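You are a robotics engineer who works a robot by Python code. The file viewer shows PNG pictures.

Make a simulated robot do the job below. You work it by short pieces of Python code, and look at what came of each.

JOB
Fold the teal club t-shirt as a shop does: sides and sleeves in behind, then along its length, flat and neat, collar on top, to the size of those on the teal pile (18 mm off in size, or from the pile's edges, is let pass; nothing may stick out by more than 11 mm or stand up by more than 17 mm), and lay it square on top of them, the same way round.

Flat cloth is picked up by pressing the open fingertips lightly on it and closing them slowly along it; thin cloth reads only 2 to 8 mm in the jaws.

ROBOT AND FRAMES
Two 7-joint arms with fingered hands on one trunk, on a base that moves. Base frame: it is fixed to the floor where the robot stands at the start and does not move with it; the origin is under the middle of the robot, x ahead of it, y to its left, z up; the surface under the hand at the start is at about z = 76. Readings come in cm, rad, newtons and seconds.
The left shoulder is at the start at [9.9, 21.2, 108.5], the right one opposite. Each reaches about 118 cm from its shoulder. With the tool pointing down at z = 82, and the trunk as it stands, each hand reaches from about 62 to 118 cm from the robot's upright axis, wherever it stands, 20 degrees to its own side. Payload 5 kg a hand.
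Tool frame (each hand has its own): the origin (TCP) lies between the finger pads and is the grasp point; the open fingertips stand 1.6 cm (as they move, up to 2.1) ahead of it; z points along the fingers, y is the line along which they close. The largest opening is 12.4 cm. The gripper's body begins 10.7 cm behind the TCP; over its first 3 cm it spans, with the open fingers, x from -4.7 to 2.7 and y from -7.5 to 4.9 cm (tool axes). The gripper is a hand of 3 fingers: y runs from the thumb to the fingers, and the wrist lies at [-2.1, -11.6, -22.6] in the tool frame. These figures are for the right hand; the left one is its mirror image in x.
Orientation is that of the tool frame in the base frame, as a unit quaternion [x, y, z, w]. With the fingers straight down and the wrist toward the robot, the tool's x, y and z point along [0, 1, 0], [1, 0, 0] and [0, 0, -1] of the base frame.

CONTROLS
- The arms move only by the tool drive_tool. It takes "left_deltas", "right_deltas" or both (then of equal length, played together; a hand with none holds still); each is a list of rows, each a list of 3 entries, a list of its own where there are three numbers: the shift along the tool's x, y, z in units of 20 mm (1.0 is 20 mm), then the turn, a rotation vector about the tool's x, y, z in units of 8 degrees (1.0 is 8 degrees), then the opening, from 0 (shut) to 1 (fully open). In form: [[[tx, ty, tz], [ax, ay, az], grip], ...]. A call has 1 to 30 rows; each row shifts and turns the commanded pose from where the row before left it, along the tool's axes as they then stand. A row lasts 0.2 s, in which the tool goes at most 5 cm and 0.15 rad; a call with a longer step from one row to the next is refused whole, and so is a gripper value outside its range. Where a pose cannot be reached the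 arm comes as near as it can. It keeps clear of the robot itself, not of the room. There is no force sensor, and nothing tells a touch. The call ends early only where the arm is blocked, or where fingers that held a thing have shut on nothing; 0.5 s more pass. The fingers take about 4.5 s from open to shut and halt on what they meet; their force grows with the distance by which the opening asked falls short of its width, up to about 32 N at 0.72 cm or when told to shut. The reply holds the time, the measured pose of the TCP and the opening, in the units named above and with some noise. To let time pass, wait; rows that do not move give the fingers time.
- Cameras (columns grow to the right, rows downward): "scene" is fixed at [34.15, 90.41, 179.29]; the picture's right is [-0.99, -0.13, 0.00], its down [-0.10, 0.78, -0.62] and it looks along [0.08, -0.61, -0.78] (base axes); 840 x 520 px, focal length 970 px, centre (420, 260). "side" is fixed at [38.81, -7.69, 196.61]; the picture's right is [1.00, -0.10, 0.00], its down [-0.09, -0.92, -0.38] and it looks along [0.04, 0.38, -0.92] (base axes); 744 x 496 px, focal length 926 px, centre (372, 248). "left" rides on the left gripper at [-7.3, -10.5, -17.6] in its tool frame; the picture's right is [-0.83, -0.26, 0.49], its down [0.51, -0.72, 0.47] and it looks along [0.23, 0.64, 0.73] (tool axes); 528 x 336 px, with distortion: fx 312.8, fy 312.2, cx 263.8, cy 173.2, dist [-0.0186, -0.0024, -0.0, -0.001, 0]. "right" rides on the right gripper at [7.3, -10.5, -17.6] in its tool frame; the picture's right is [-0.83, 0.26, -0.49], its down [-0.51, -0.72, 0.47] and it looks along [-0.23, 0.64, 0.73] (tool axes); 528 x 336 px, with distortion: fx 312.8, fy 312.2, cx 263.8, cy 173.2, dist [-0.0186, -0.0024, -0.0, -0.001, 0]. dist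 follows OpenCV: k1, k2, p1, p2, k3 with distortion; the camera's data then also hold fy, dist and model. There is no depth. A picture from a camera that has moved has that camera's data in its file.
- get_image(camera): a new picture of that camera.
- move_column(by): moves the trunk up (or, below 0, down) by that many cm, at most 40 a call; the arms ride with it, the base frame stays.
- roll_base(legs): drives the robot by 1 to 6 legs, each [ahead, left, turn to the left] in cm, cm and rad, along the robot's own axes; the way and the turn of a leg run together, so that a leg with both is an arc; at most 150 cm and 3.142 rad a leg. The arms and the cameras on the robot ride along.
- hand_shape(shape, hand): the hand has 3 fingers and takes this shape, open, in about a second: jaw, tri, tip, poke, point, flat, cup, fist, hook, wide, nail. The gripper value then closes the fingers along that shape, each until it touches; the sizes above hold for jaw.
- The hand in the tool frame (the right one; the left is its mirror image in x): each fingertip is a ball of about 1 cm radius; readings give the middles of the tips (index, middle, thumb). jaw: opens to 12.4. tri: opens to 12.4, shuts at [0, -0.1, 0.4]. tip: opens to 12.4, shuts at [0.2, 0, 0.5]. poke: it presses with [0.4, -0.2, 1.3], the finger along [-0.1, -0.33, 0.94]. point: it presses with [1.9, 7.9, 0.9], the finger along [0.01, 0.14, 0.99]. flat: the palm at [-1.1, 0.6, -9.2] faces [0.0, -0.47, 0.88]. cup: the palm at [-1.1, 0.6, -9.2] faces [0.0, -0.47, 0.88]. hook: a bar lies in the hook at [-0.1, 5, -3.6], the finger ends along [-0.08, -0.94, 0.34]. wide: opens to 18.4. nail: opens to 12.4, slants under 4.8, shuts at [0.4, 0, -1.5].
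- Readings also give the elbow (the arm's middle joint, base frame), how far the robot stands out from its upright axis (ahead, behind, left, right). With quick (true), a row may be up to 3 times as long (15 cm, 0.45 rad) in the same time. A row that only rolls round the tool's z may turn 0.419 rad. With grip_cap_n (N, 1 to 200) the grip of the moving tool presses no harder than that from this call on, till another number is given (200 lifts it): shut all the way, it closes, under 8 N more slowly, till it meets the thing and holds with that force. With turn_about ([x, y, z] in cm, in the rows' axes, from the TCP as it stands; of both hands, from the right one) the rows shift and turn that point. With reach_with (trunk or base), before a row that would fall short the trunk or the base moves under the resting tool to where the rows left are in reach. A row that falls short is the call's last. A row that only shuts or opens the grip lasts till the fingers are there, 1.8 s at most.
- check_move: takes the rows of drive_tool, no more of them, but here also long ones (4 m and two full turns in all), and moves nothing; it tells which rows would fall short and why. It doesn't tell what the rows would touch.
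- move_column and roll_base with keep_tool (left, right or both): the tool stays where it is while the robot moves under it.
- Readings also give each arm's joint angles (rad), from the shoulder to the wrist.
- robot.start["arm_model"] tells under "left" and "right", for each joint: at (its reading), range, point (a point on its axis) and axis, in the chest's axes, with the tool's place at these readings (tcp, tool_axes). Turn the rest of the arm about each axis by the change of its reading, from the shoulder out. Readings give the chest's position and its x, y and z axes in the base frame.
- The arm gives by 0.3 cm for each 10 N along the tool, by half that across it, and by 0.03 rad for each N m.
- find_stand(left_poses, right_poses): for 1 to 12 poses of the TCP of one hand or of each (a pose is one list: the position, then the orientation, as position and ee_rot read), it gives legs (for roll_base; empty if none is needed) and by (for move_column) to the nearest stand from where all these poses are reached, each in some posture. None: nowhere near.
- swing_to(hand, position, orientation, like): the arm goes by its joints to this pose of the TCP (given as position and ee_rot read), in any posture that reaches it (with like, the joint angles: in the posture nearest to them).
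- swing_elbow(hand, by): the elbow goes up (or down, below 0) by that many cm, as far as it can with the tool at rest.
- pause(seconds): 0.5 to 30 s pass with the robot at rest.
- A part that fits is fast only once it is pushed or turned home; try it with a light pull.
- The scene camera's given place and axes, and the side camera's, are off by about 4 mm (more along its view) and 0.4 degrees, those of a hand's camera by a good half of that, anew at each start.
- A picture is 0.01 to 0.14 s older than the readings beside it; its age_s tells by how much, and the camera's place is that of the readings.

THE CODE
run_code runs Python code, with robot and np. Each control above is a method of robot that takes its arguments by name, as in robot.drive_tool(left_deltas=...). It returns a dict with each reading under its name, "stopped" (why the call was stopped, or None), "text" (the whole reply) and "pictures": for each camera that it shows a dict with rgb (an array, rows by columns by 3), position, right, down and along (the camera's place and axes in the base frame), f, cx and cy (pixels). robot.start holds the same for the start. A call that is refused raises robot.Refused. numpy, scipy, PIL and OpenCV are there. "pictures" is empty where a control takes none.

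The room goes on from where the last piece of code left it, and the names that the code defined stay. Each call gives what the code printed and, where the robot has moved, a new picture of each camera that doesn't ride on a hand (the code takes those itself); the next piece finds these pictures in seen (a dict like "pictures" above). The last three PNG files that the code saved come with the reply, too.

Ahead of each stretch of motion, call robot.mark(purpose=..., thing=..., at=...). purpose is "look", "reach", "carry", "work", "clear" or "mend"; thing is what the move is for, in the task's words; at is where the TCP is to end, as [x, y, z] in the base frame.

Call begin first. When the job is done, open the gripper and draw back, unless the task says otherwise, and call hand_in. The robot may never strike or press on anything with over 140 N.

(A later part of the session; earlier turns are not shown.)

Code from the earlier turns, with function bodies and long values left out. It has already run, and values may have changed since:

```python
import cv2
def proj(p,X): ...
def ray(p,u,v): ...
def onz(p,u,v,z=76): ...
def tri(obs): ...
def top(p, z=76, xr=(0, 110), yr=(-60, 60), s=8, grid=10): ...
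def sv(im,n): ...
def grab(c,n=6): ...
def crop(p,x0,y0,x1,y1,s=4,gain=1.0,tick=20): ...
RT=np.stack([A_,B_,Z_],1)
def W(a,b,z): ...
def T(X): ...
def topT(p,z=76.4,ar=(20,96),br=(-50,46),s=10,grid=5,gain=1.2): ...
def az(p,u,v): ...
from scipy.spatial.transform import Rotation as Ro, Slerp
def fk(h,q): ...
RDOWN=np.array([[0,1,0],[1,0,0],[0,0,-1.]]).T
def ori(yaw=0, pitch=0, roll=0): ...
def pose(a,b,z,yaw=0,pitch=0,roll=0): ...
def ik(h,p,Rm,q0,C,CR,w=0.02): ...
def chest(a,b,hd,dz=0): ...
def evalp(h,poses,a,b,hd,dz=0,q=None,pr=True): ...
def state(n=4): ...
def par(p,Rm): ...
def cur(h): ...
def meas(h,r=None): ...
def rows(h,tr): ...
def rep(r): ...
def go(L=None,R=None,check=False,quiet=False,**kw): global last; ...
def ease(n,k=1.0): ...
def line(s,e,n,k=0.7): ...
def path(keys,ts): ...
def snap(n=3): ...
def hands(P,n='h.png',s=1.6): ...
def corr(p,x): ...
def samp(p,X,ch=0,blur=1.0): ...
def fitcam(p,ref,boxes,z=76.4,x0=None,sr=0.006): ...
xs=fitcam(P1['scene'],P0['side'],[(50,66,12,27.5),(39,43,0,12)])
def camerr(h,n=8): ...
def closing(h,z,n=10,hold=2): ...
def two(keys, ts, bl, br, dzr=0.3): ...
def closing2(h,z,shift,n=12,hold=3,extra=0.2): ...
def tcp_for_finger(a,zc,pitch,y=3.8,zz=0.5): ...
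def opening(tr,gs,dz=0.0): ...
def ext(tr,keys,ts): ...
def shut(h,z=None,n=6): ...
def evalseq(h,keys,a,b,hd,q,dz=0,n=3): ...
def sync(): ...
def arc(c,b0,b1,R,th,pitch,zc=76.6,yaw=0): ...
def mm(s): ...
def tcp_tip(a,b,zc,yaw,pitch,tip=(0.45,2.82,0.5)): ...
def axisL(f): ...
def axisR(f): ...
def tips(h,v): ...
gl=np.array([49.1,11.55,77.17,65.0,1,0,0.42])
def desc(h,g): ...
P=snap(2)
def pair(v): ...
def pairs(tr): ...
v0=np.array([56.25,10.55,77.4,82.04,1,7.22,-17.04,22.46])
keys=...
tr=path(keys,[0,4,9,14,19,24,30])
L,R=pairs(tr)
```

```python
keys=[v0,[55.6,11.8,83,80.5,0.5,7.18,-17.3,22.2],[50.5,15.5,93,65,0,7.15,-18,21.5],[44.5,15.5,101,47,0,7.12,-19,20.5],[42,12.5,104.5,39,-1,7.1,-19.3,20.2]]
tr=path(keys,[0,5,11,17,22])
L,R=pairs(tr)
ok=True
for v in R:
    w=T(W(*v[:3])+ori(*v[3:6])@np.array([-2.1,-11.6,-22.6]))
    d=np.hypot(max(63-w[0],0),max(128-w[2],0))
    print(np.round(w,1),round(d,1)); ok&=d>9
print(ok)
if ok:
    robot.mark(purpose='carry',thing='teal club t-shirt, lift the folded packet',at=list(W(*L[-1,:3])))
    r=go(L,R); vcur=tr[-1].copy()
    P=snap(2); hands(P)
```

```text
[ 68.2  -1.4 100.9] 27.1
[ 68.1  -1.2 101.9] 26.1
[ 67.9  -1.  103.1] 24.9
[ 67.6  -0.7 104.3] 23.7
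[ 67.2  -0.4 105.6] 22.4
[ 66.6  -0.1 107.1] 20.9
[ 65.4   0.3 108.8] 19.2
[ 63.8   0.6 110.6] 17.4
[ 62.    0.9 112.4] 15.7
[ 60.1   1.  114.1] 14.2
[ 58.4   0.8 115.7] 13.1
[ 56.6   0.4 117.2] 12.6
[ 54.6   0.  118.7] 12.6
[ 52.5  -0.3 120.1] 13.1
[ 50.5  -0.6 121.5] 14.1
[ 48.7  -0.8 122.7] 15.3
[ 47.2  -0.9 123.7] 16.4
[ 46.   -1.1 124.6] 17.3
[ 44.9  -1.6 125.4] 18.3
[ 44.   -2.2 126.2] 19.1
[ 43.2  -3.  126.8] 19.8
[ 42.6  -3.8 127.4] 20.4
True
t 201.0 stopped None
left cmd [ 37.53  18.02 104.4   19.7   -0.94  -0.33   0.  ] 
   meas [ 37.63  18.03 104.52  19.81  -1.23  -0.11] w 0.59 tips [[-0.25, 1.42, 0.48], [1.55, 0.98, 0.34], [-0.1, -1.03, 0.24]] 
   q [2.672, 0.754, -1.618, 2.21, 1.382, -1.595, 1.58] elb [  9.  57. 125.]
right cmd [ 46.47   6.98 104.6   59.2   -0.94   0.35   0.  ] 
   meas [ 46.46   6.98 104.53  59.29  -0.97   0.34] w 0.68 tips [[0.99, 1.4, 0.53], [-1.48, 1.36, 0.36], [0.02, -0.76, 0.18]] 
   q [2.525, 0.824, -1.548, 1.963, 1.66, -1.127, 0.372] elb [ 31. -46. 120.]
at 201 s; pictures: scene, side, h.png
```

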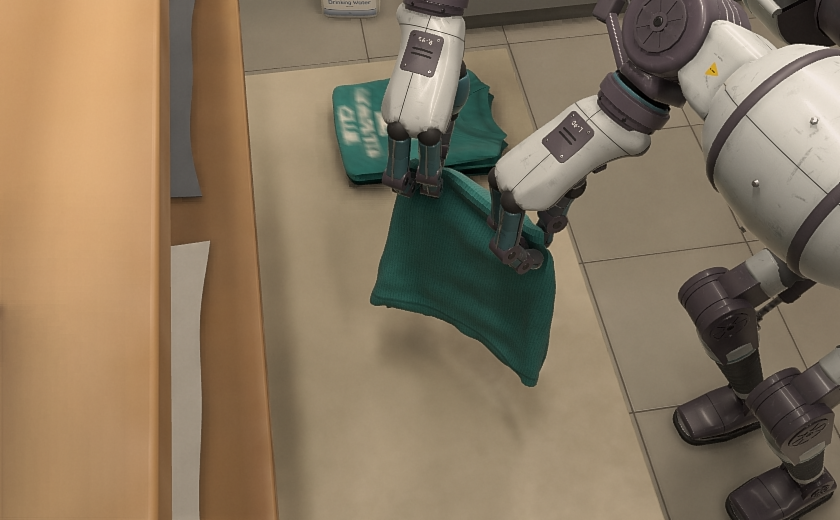

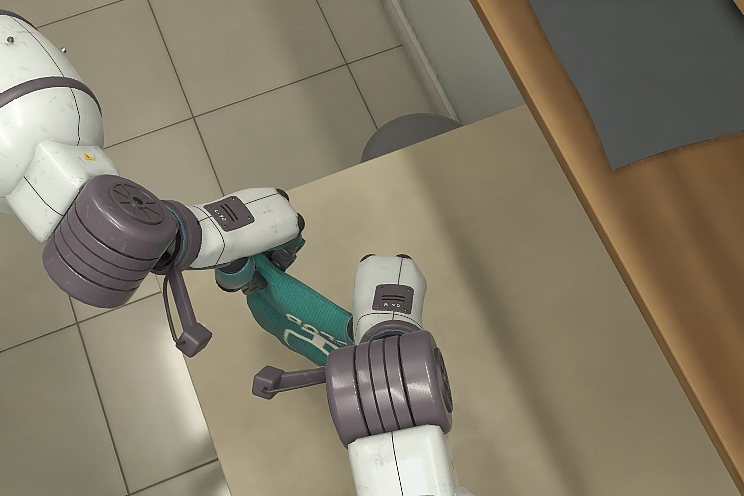

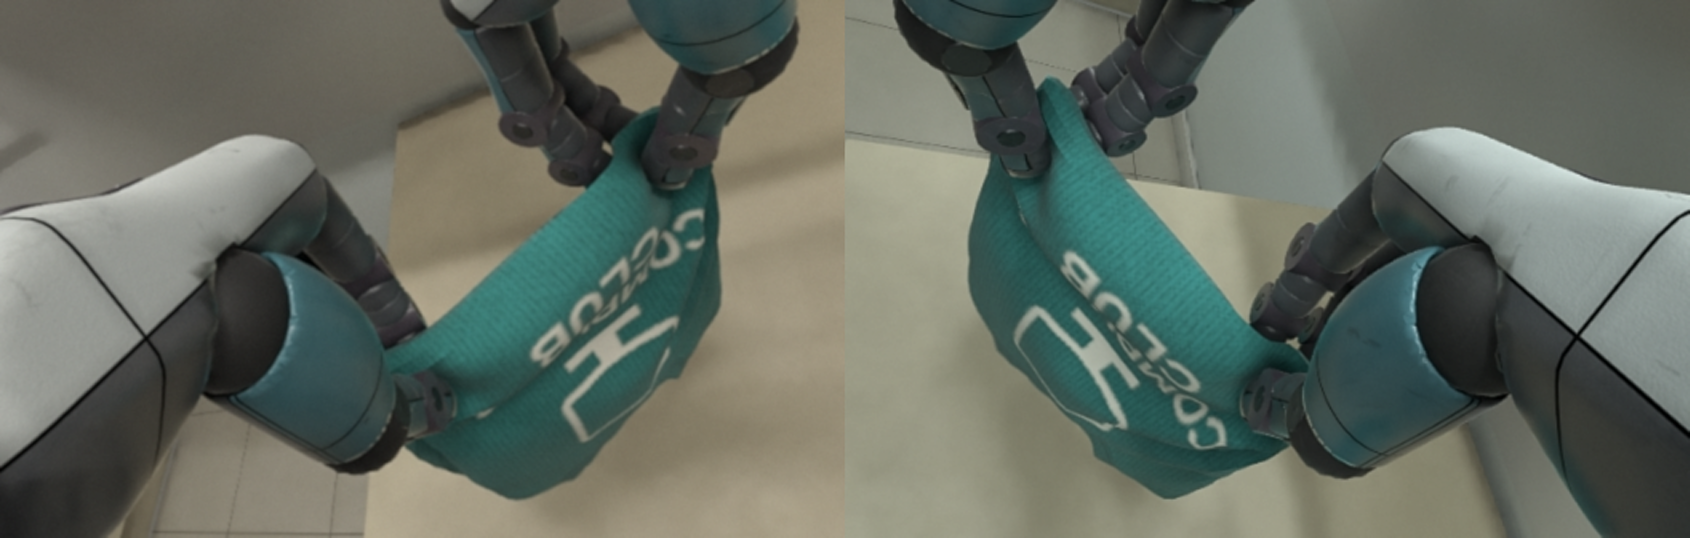

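```python
P=snap(4)
sv(crop(P['scene'],350,140,600,400,4,1.6),'s.png')
sv(np.hstack([crop(P['left'],220,40,480,330,3,1.3),crop(P['right'],50,40,310,330,3,1.3)]),'h.png')
sv(crop(P['side'],200,220,400,400,5,1.4),'d.png')
```

```text
at 202 s; pictures: s.png, h.png, d.png
```

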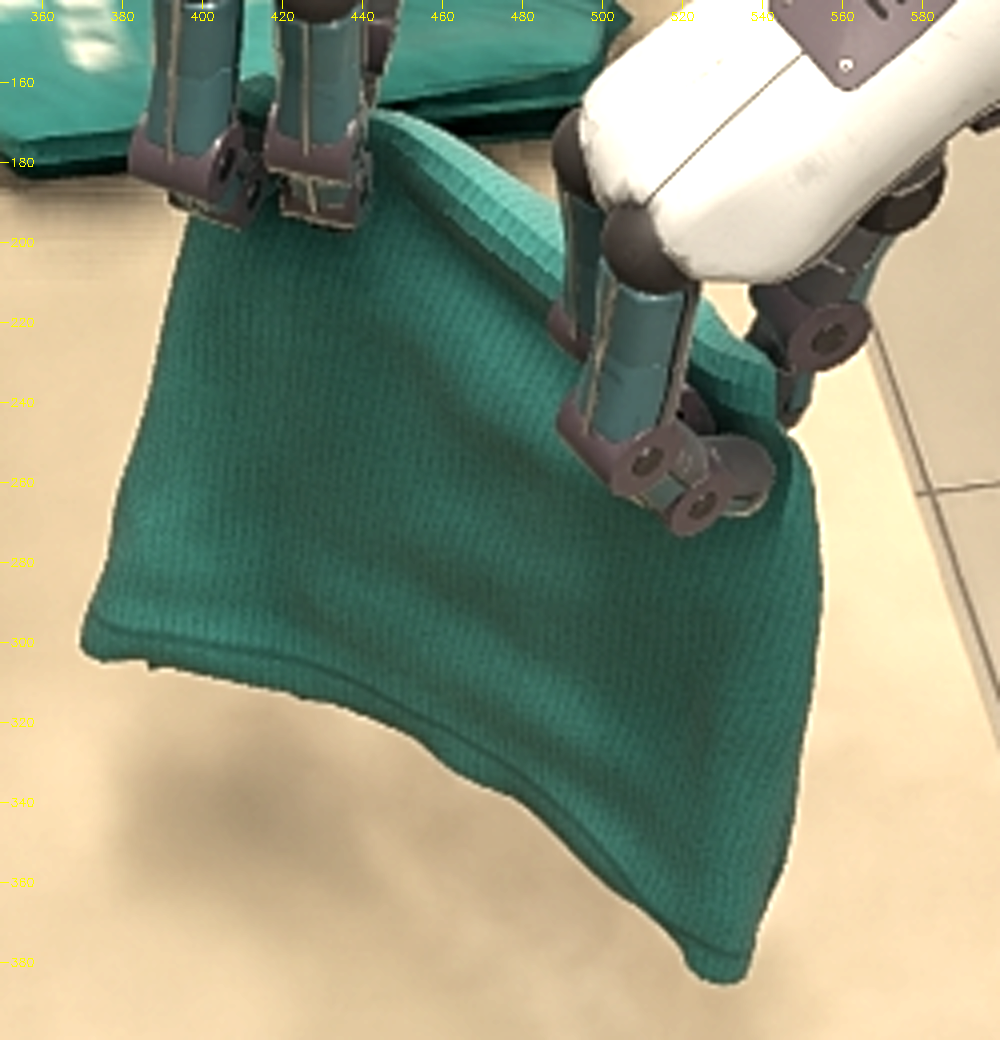

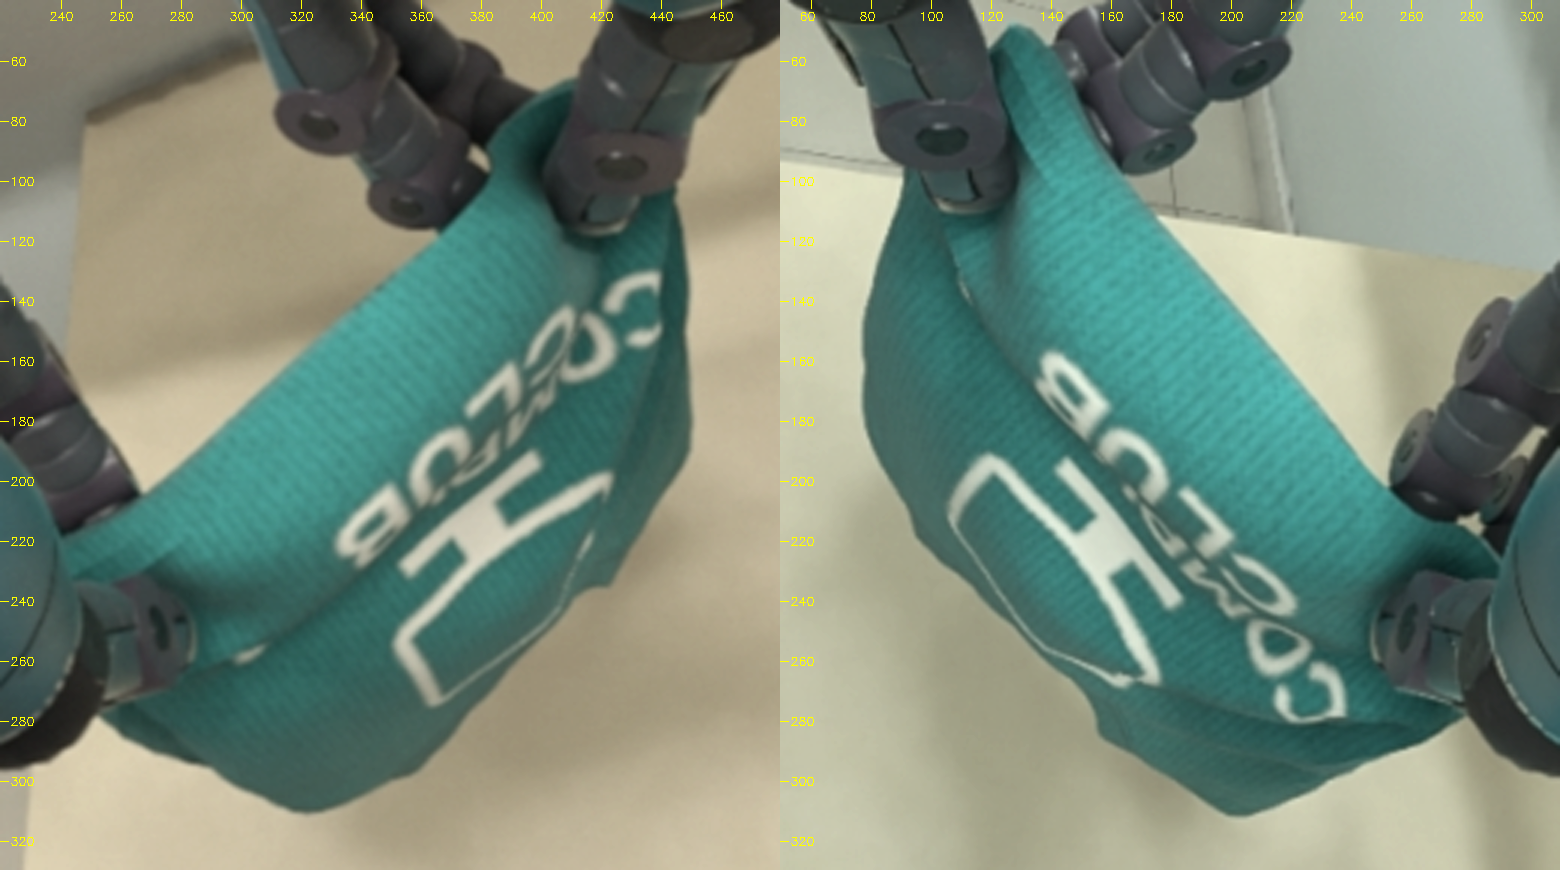

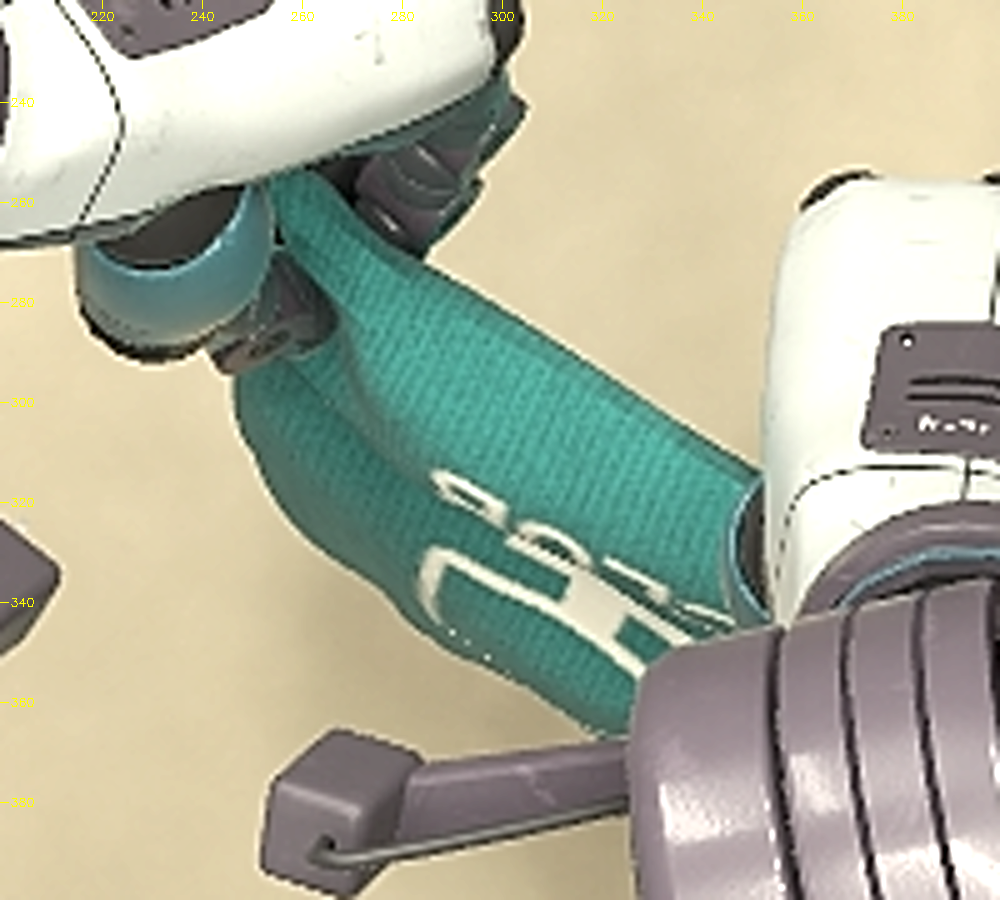

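```python
S=corr(P['scene'],xs)
def rel(X,v=None):
    v=vcur if v is None else v
    t=T(X); d=t-v[:3]; s,c=np.sin(np.radians(v[3])),np.cos(np.radians(v[3]))
    return np.round([c*d[0]+s*d[1],-s*d[0]+c*d[1],d[2]],1)
for n,l,r_ in(('shL',(321,310),(77,178)),('shR',(450,188),(202,311)),('colL',(358,297),(94,218)),('colR',(423,235),(156,285)),('B',(332,223),(138,158)),('monL',(365,274),(106,211))):
    X,e=tri([(P['left'],*l),(P['right'],*r_)]); print(n,rel(X),e, 'scene px',proj(S,X).round())
for n,uv in(('hemL',(531,385)),('hemR',(372,303)),('mid',(450,322))):
    print(n,[rel(onz(S,*uv,z)) for z in(80,81,82,83,84,85)])
for h in('left','right'): print(h,proj(S,W(*cur(h)[:3])).round())
```

```text
shL [  0.4  11.  -20.4] [array([0.7, 0.8]), array([ 0.8, -0.6])] scene px [541. 373.]
shR [  0.9 -11.  -23.6] [array([-1.9, -1.7]), array([-1.9,  1.7])] scene px [398. 289.]
colL [ -0.    7.1 -25.3] [array([-0.2, -0.2]), array([-0.2,  0.1])] scene px [514. 374.]
colR [  0.   -4.6 -26.5] [array([-1.1, -1. ]), array([-1.2,  1. ])] scene px [440. 325.]
B [-1.7  3.  -2.3] [array([-0.7, -0.7]), array([-0.8,  0.6])] scene px [510. 226.]
monL [ -2.    4.2 -14.1] [array([-0.9, -0.9]), array([-1.1,  0.7])] scene px [512. 296.]
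hemL [array([  0.3,   9.9, -24.5]), array([  0.8,  10.2, -23.5]), array([  1.3,  10.5, -22.5]), array([  1.8,  10.8, -21.5]), array([  2.4,  11.1, -20.5]), array([  2.9,  11.4, -19.5])]
hemR [array([  4.2, -12.4, -24.5]), array([  4.7, -11.9, -23.5]), array([  5.2, -11.4, -22.5]), array([  5.7, -10.9, -21.5]), array([  6.2, -10.4, -20.5]), array([  6.7,  -9.8, -19.5])]
mid [array([ -0.2,  -3.2, -24.5]), array([  0.4,  -2.8, -23.5]), array([  0.9,  -2.3, -22.5]), array([  1.4,  -1.9, -21.5]), array([  2. ,  -1.5, -20.5]), array([  2.5,  -1.1, -19.5])]
left [533. 242.]
right [427. 172.]
at 202 s; pictures: none, as the robot has not moved
```

```python
def hangview(p,v,x0=0,s=18,gain=1.4,yr=(-15,15),zr=(-29,5)):
    ys=yr[1]-np.arange(int((yr[1]-yr[0])*s))/s; zs=zr[1]-np.arange(int((zr[1]-zr[0])*s))/s
    Y,Z=np.meshgrid(ys,zs); sn,c=np.sin(np.radians(v[3])),np.cos(np.radians(v[3]))
    X=np.stack([v[0]+c*x0-sn*Y,v[1]+sn*x0+c*Y,v[2]+Z],-1)@RT.T
    uv=np.nan_to_num(proj(p,X),nan=-10).astype(np.float32)
    im=cv2.remap(p['rgb'],uv[...,0],uv[...,1],cv2.INTER_CUBIC)
    im=np.ascontiguousarray(np.clip(im*float(gain),0,255).astype(np.uint8)); ov=im.copy()
    for y in range(-15,16,5):
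        cc=int((yr[1]-y)*s); cv2.line(ov,(cc,0),(cc,im.shape[0]),(255,255,0),1); cv2.putText(ov,str(y),(cc+2,12),0,0.45,(255,255,0),1)
    for z in range(-25,5,5):
        rr=int((zr[1]-z)*s); cv2.line(ov,(0,rr),(im.shape[1],rr),(255,255,0),1); cv2.putText(ov,str(z),(2,rr-2),0,0.45,(255,255,0),1)
    return cv2.addWeighted(im,0.6,ov,0.4,0)
sv(np.hstack([hangview(P['left'],vcur,0),hangview(P['right'],vcur,0),hangview(S,vcur,2.0)]),'t.png')
print([rel(P[c]['position']) for c in('left','right','scene','side')])
```

```text
[array([-11.9,   3.6,  17.9]), array([-12. ,  -3.9,  17.7]), array([53.4, 39.5, 74.8]), array([-25. , -19.7,  92.1])]
at 202 s; pictures: t.png
```

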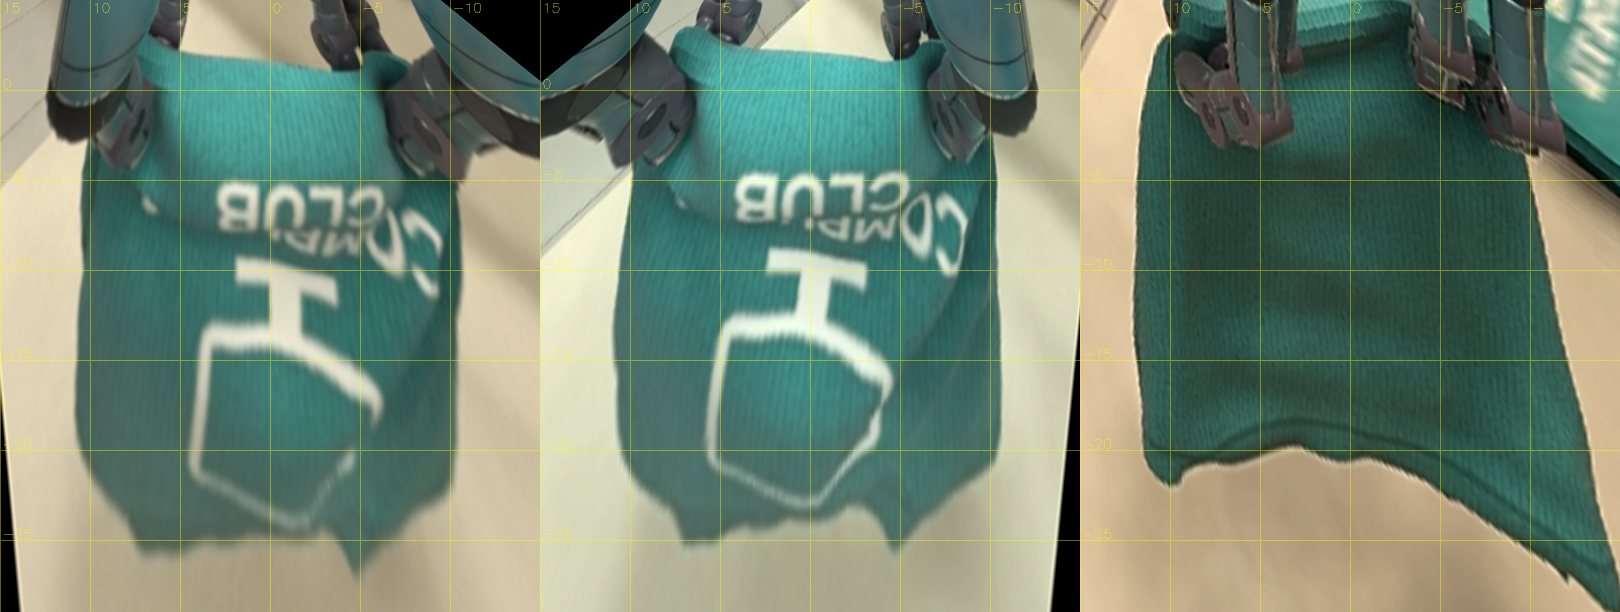

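```python
vh=np.array([29.5,-28.1,105.8,0,-5,7.1,-19.5,19.8])
e=ease(26,0.7)[:,None]
tr=vcur+(vh-vcur)*e
tr[:,2]+=0.8*np.sin(np.pi*e[:,0])
L,R=pairs(tr)
r=go(L,R,check=True)
if 'every row is in reach' in r['text']:
    robot.mark(purpose='carry',thing='teal club t-shirt, to the teal pile',at=list(W(*L[-1,:3])))
    r=go(L,R); vcur=tr[-1].copy()
    P=snap(4); hands(P)
```

```text
every row is in reach
left fingertips at the last pose, as now bent (base frame): [[35.7, -12.0, 105.0], [35.4, -10.0, 105.1], [33.3, -11.7, 105.5]]
right fingertips at the last pose, as now bent (base frame): [[38.9, -23.6, 105.3], [40.3, -25.7, 105.4], [37.7, -25.7, 105.8]]
t 207.7 stopped None
left cmd [ 29.5  -21.   105.7  -19.57  -4.71  -1.67   0.  ] 
   meas [ 29.56 -20.99 105.62 -19.35  -4.92  -1.33] w 0.53 tips [[-0.25, 1.42, 0.48], [1.59, 0.88, 0.24], [-0.31, -1.0, 0.18]] 
   q [2.613, 0.052, -1.419, 1.974, 1.461, -1.457, 1.45] elb [ 26.  29. 128.]
right cmd [ 29.5  -35.2  105.9   19.87  -4.7    1.7    0.  ] 
   meas [ 29.52 -35.2  105.91  19.94  -4.93   1.89] w 0.65 tips [[1.03, 1.31, 0.47], [-1.48, 1.36, 0.36], [-0.11, -0.68, 0.28]] 
   q [2.594, 1.78, -1.307, 2.354, 1.754, -1.566, 0.483] elb [ -5. -68. 107.]
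at 208 s; pictures: scene, side, h.png
```

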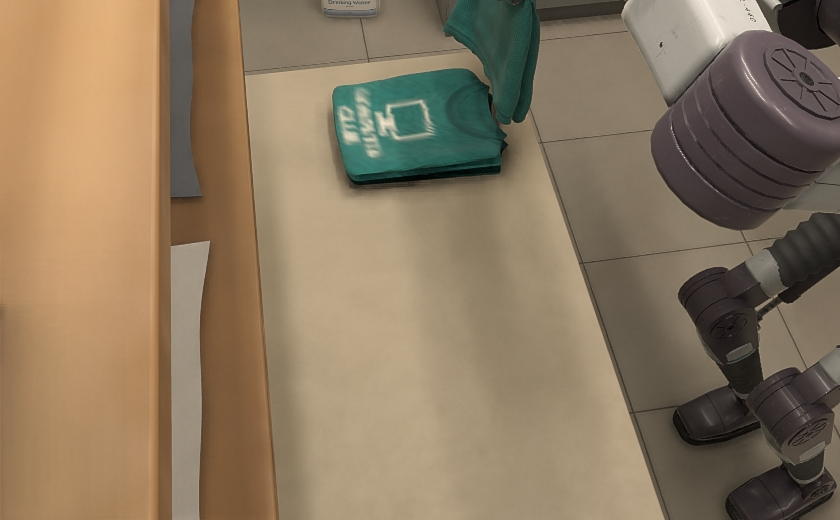

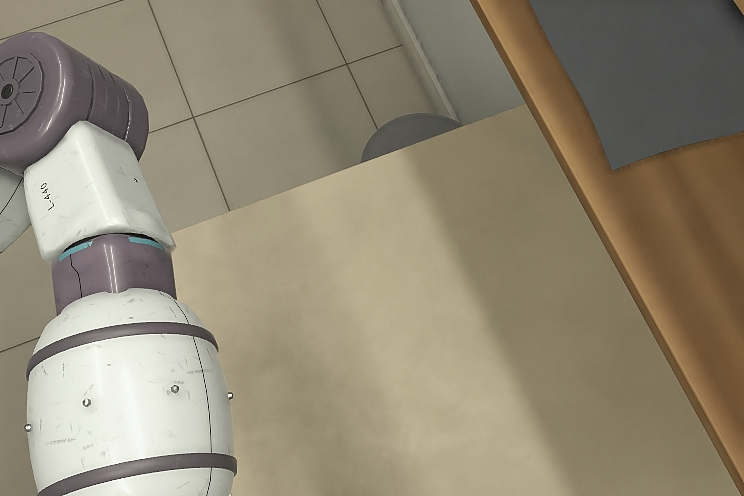

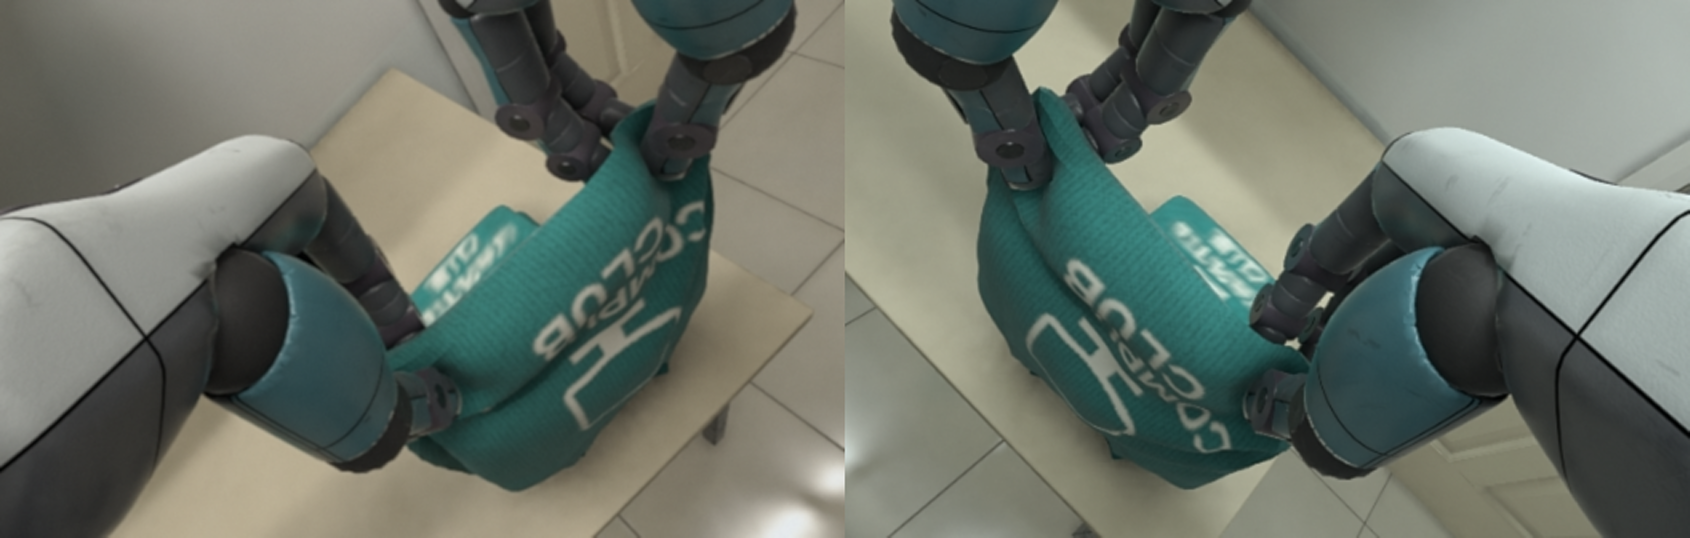

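```python
S=corr(P['scene'],xs)
sv(crop(P['scene'],320,0,560,200,6,1.7),'s.png')
for n,uv,bs in(('shL',(520,123),(-17.5,-18.5)),('hemL',(503,125),(-17.5,-18.5)),('hemR',(446,32),(-37,-38,-39))):
    o,d=ray(S,*uv); o=T(o); d=RT.T@d
    print(n,[np.round(o+d*(b-o[1])/d[1],1) for b in bs])
sv(np.hstack([topT(P[c],79.3,(24,60),(-45,-10),20,5,1.3) for c in('left','right')]),'t.png')
sv(topT(S,79.5,(24,60),(-45,-10),24,5,1.6),'u.png')
```

```text
shL [array([ 29.2, -17.5,  85.8]), array([ 28.9, -18.5,  84.8])]
hemL [array([ 31.6, -17.5,  85.8]), array([ 31.3, -18.5,  84.8])]
hemR [array([ 36.2, -37. ,  87. ]), array([ 36. , -38. ,  86.2]), array([ 35.8, -39. ,  85.4])]
at 208 s; pictures: s.png, t.png, u.png
```

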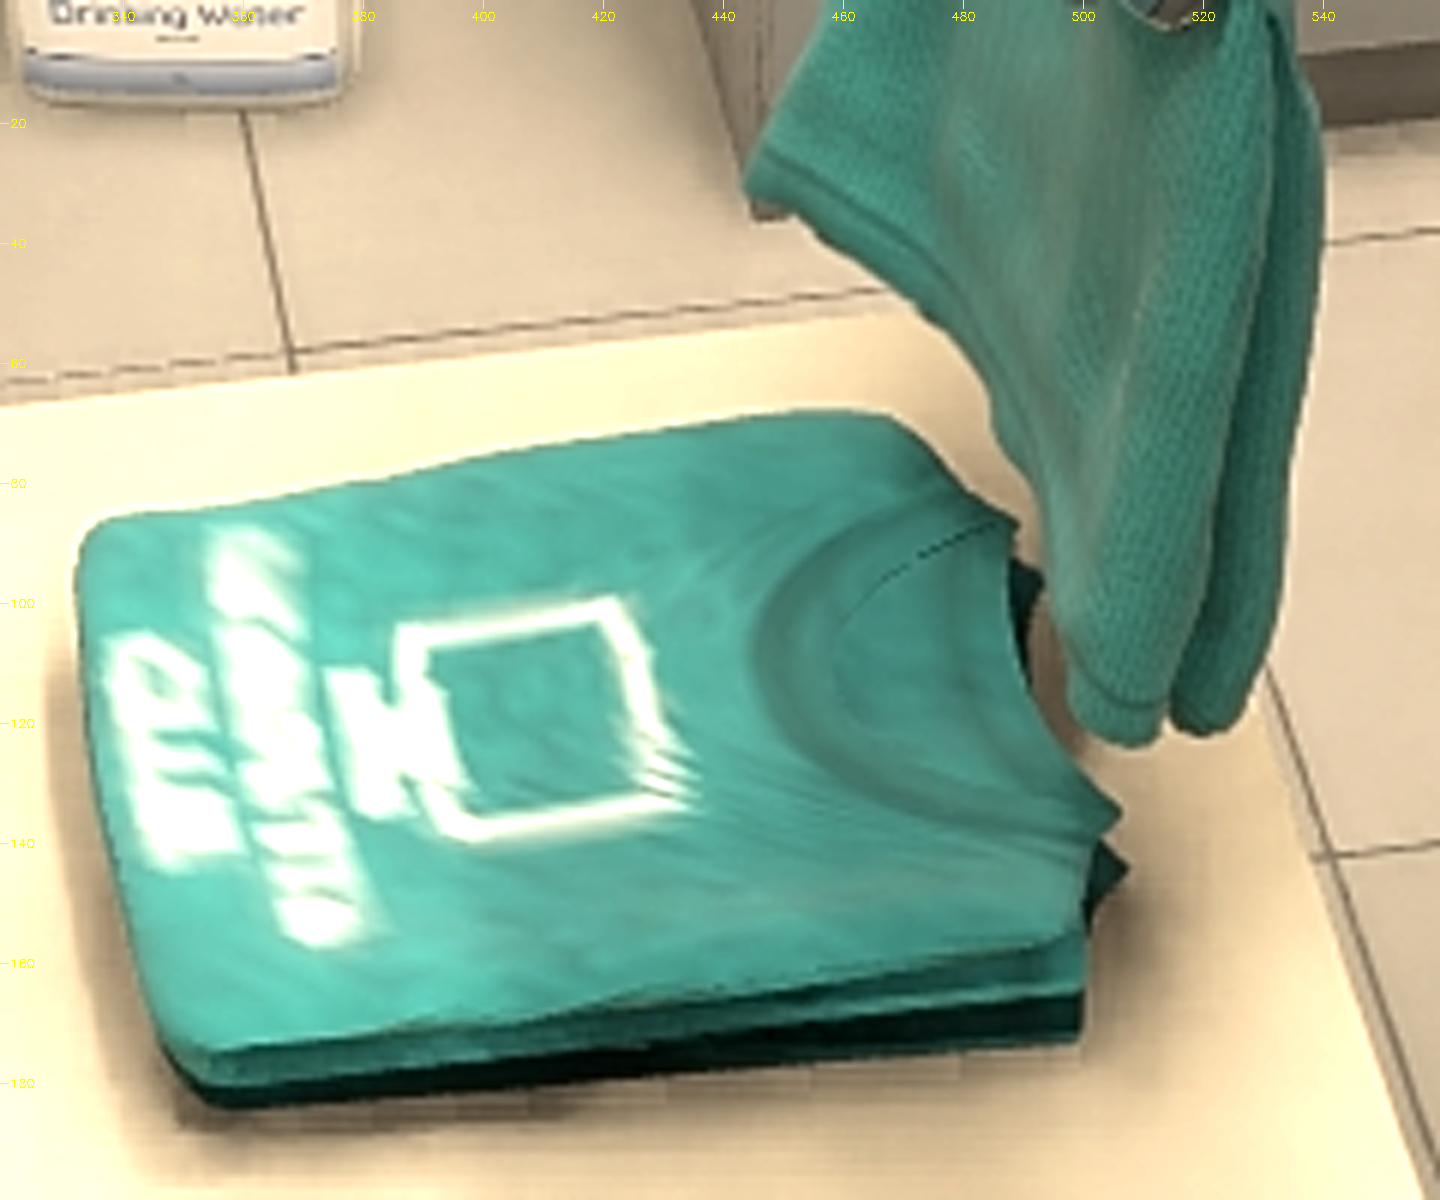

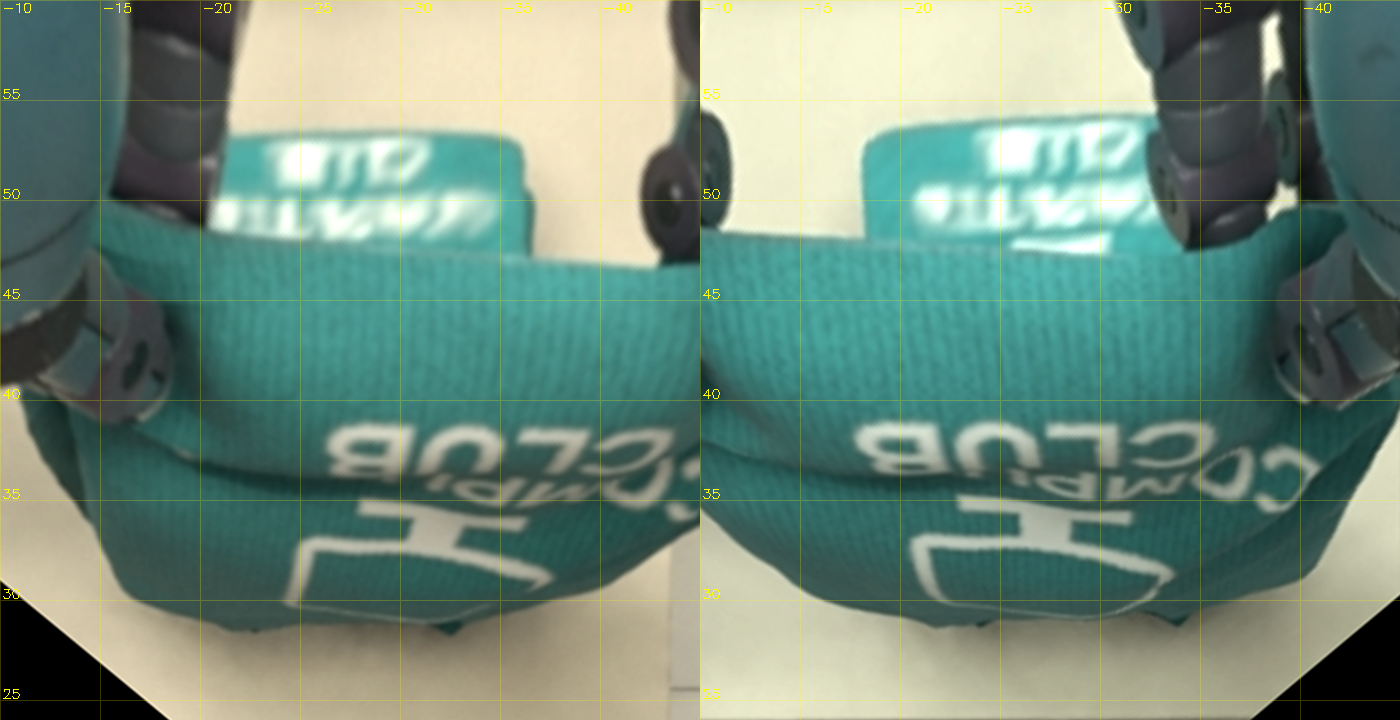

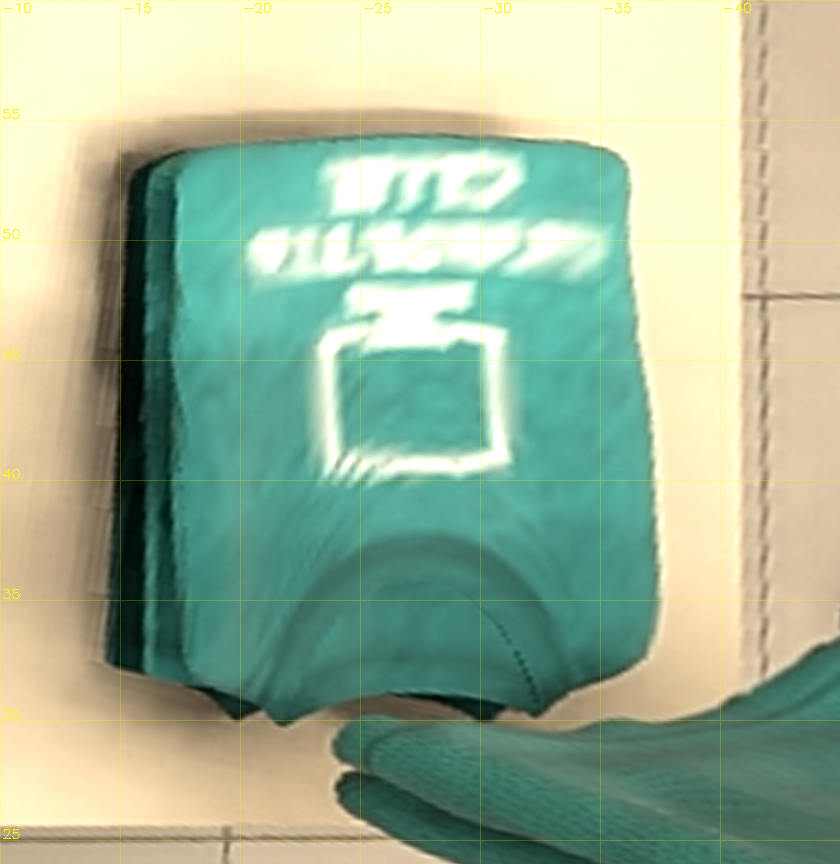

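```python
def K(a,b,z,psi,pit): return [a,b,z,psi,pit,7.1,-19.5,19.8]
keys=[vcur,K(26.3,-28.05,101.3,0.5,-6),K(27.2,-28.0,98.4,1,-7),K(33,-27.9,97.3,1,-10),K(38,-27.8,95.0,1,-14),K(44.5,-27.65,89.0,1,-22)]
tr=path(keys,[0,6,10,16,21,30])
L,R=pairs(tr)
r=go(L,R,check=True)
for pe in(-30,-38):
    t2=path(keys+[K(52,-27.5,82.5,1,pe)],[0,4,7,11,15,21,30]); r=go(*pairs(t2),check=True)
```

```text
every row is in reach
left fingertips at the last pose, as now bent (base frame): [[49.5, -7.3, 87.9], [49.1, -5.3, 88.0], [47.4, -7.2, 89.0]]
right fingertips at the last pose, as now bent (base frame): [[52.9, -19.0, 88.3], [54.4, -21.0, 88.1], [52.1, -21.1, 89.2]]
every row is in reach
left fingertips at the last pose, as now bent (base frame): [[56.5, -5.0, 81.2], [56.1, -3.0, 81.3], [54.5, -4.9, 82.7]]
right fingertips at the last pose, as now bent (base frame): [[59.9, -16.7, 81.7], [61.3, -18.7, 81.4], [59.2, -18.7, 82.8]]
every row is in reach
left fingertips at the last pose, as now bent (base frame): [[56.4, -5.0, 81.1], [56.0, -3.1, 81.2], [54.6, -4.8, 82.8]]
right fingertips at the last pose, as now bent (base frame): [[59.8, -16.8, 81.7], [61.2, -18.8, 81.2], [59.3, -18.7, 82.9]]
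at 209 s; pictures: scene, side
```

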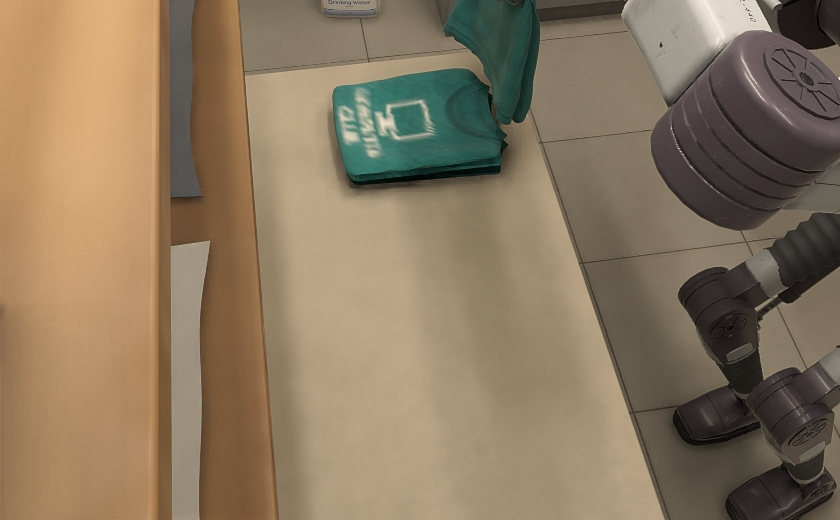

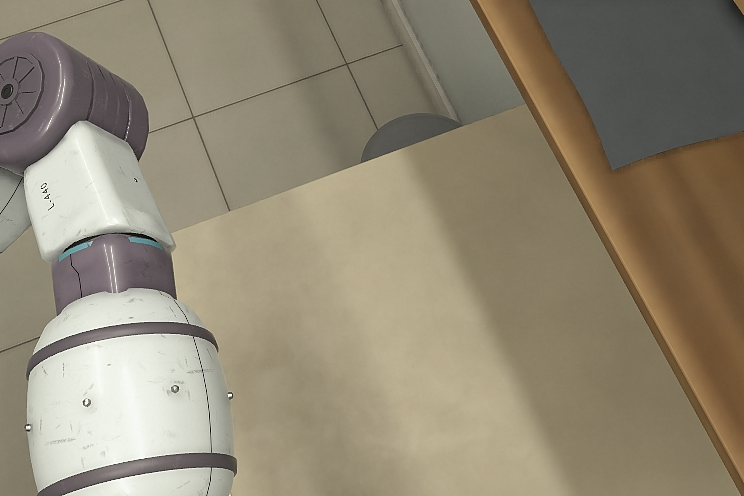

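```python
keys=[vcur,K(26.5,-28.05,101.3,0.5,-6),K(27.2,-28.0,98.5,1,-7),K(33,-27.9,97.3,1,-10),K(38,-27.8,94.8,1,-15)]
tr=path(keys,[0,6,10,17,24])
L,R=pairs(tr)
robot.mark(purpose='carry',thing='teal club t-shirt, lay it on the teal pile',at=list(W(*L[-1,:3])))
r=go(L,R); vcur=tr[-1].copy()
P=snap(4); hands(P)
sv(crop(P['scene'],320,0,560,200,6,1.7),'s.png')
```

```text
t 214.0 stopped None
left cmd [ 37.88 -20.7   94.7  -19.13 -14.12  -5.11   0.  ] 
   meas [ 37.87 -20.63  94.66 -19.27 -14.29  -4.81] w 0.52 tips [[-0.25, 1.42, 0.48], [1.59, 0.88, 0.24], [-0.31, -1.0, 0.18]] 
   q [2.426, 0.047, -1.552, 1.789, 1.443, -1.347, 1.278] elb [ 29.  29. 119.]
right cmd [ 38.12 -34.9   94.9   21.44 -14.09   5.19   0.  ] 
   meas [ 38.07 -34.89  94.9   21.5  -14.29   5.23] w 0.63 tips [[1.03, 1.31, 0.47], [-1.48, 1.36, 0.36], [-0.11, -0.68, 0.28]] 
   q [2.391, 1.656, -1.484, 2.19, 1.641, -1.403, 0.417] elb [  1. -68. 109.]
at 214 s; pictures: scene, side, h.png, s.png
```

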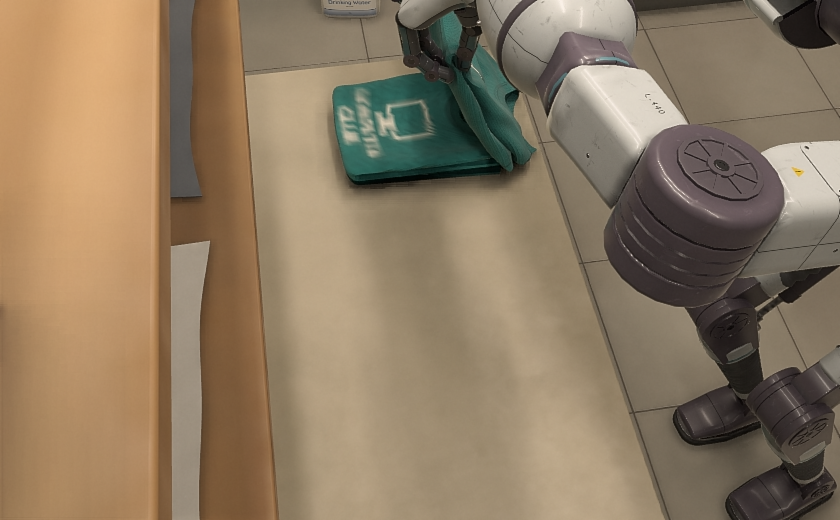

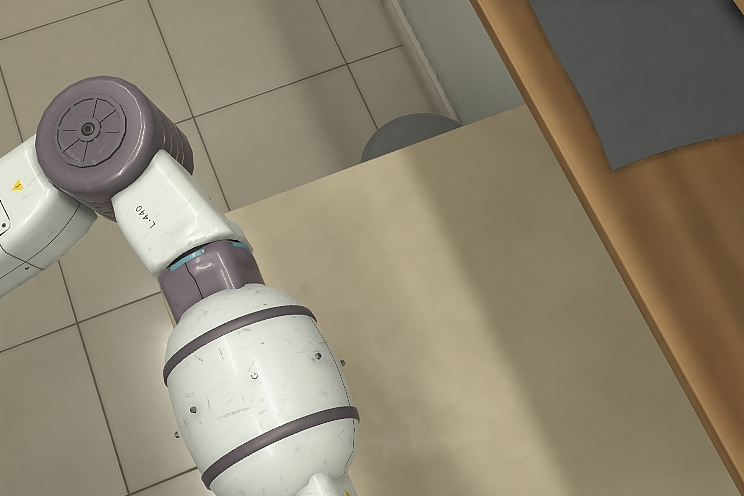

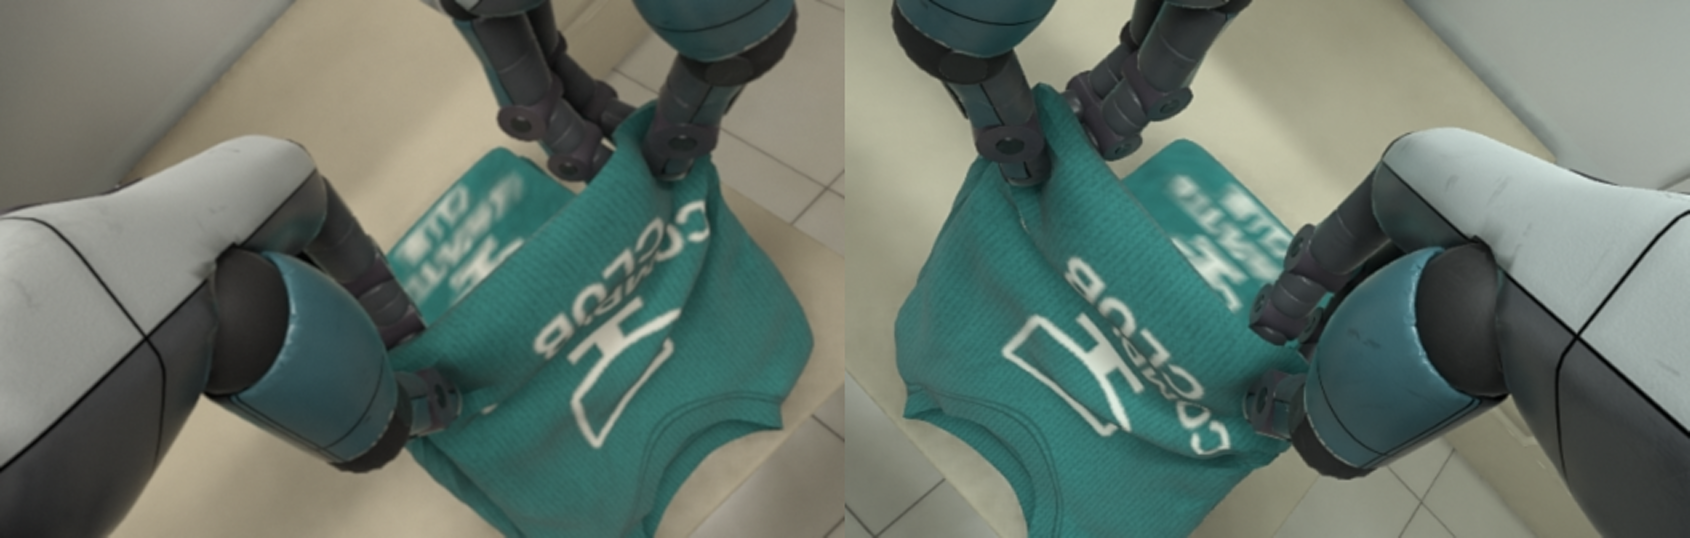

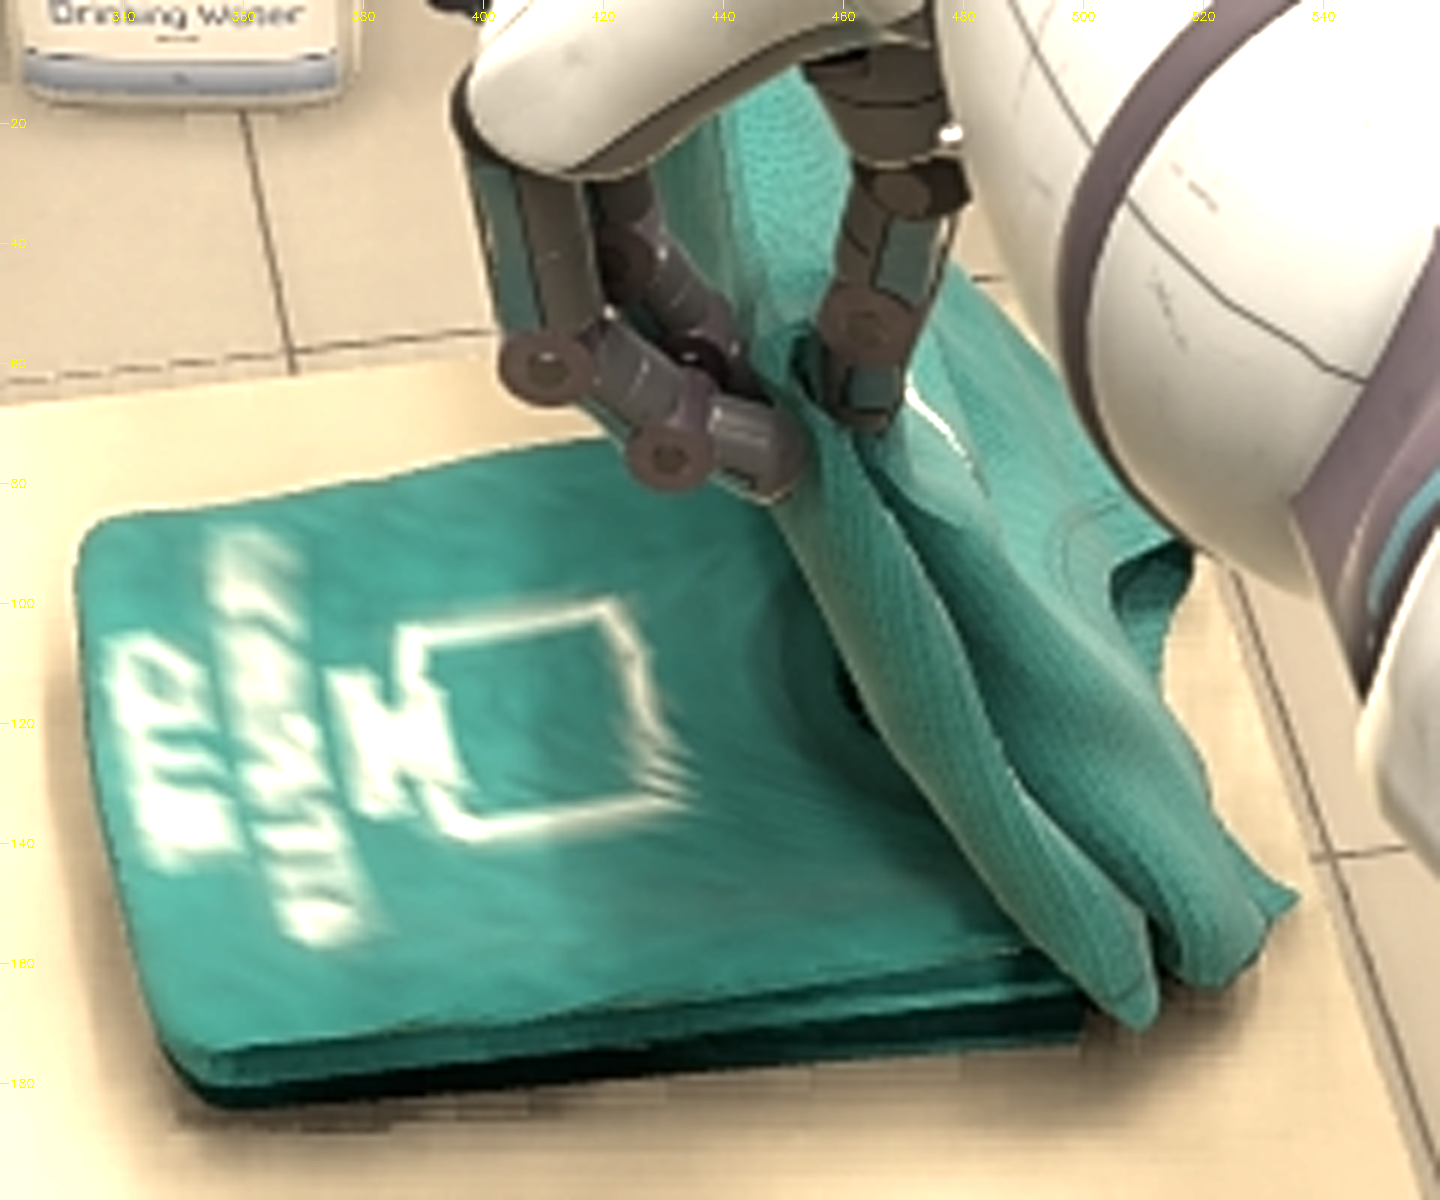

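```python
S=corr(P['scene'],xs)
for n,uv in(('hemL',(509,171)),('shL',(522,164)),('colL',(536,149)),('colR',(518,91))):
    print(n,[np.round(T(onz(S,*uv,z)),1) for z in(77,78,79,80)])
def px(u,v,right=False): return ((u-(845 if right else 0))/1.6,v/1.6)
for n,obs in(('colR',[(S,518,91),(P['left'],*px(782,429))]),('colL',[(S,536,149),(P['right'],*px(904,417,True))])):
    X,e=tri(obs); print(n,T(X).round(1),e)
sv(np.hstack([topT(P[c],79.3,(22,58),(-45,-10),20,5,1.3) for c in('left','right')]),'t.png')
```

```text
hemL [array([ 30.3, -16.9,  77. ]), array([ 30.5, -16. ,  78. ]), array([ 30.8, -15. ,  79. ]), array([ 31.1, -14.1,  80. ])]
shL [array([ 28.1, -17.9,  77. ]), array([ 28.4, -17. ,  78. ]), array([ 28.7, -16.1,  79. ]), array([ 29. , -15.2,  80. ])]
colL [array([ 25.4, -20.6,  77. ]), array([ 25.7, -19.6,  78. ]), array([ 26. , -18.7,  79. ]), array([ 26.3, -17.8,  80. ])]
colR [array([ 25.2, -33.4,  77. ]), array([ 25.5, -32.3,  78. ]), array([ 25.9, -31.2,  79. ]), array([ 26.2, -30.2,  80. ])]
colR [ 25.2 -32.7  77.6] [array([ 1.3, -0.1]), array([-1.7, -1.8])]
colL [ 24.9 -22.1  75.4] [array([-0.3, -0. ]), array([-0.5,  0.3])]
at 214 s; pictures: t.png
```

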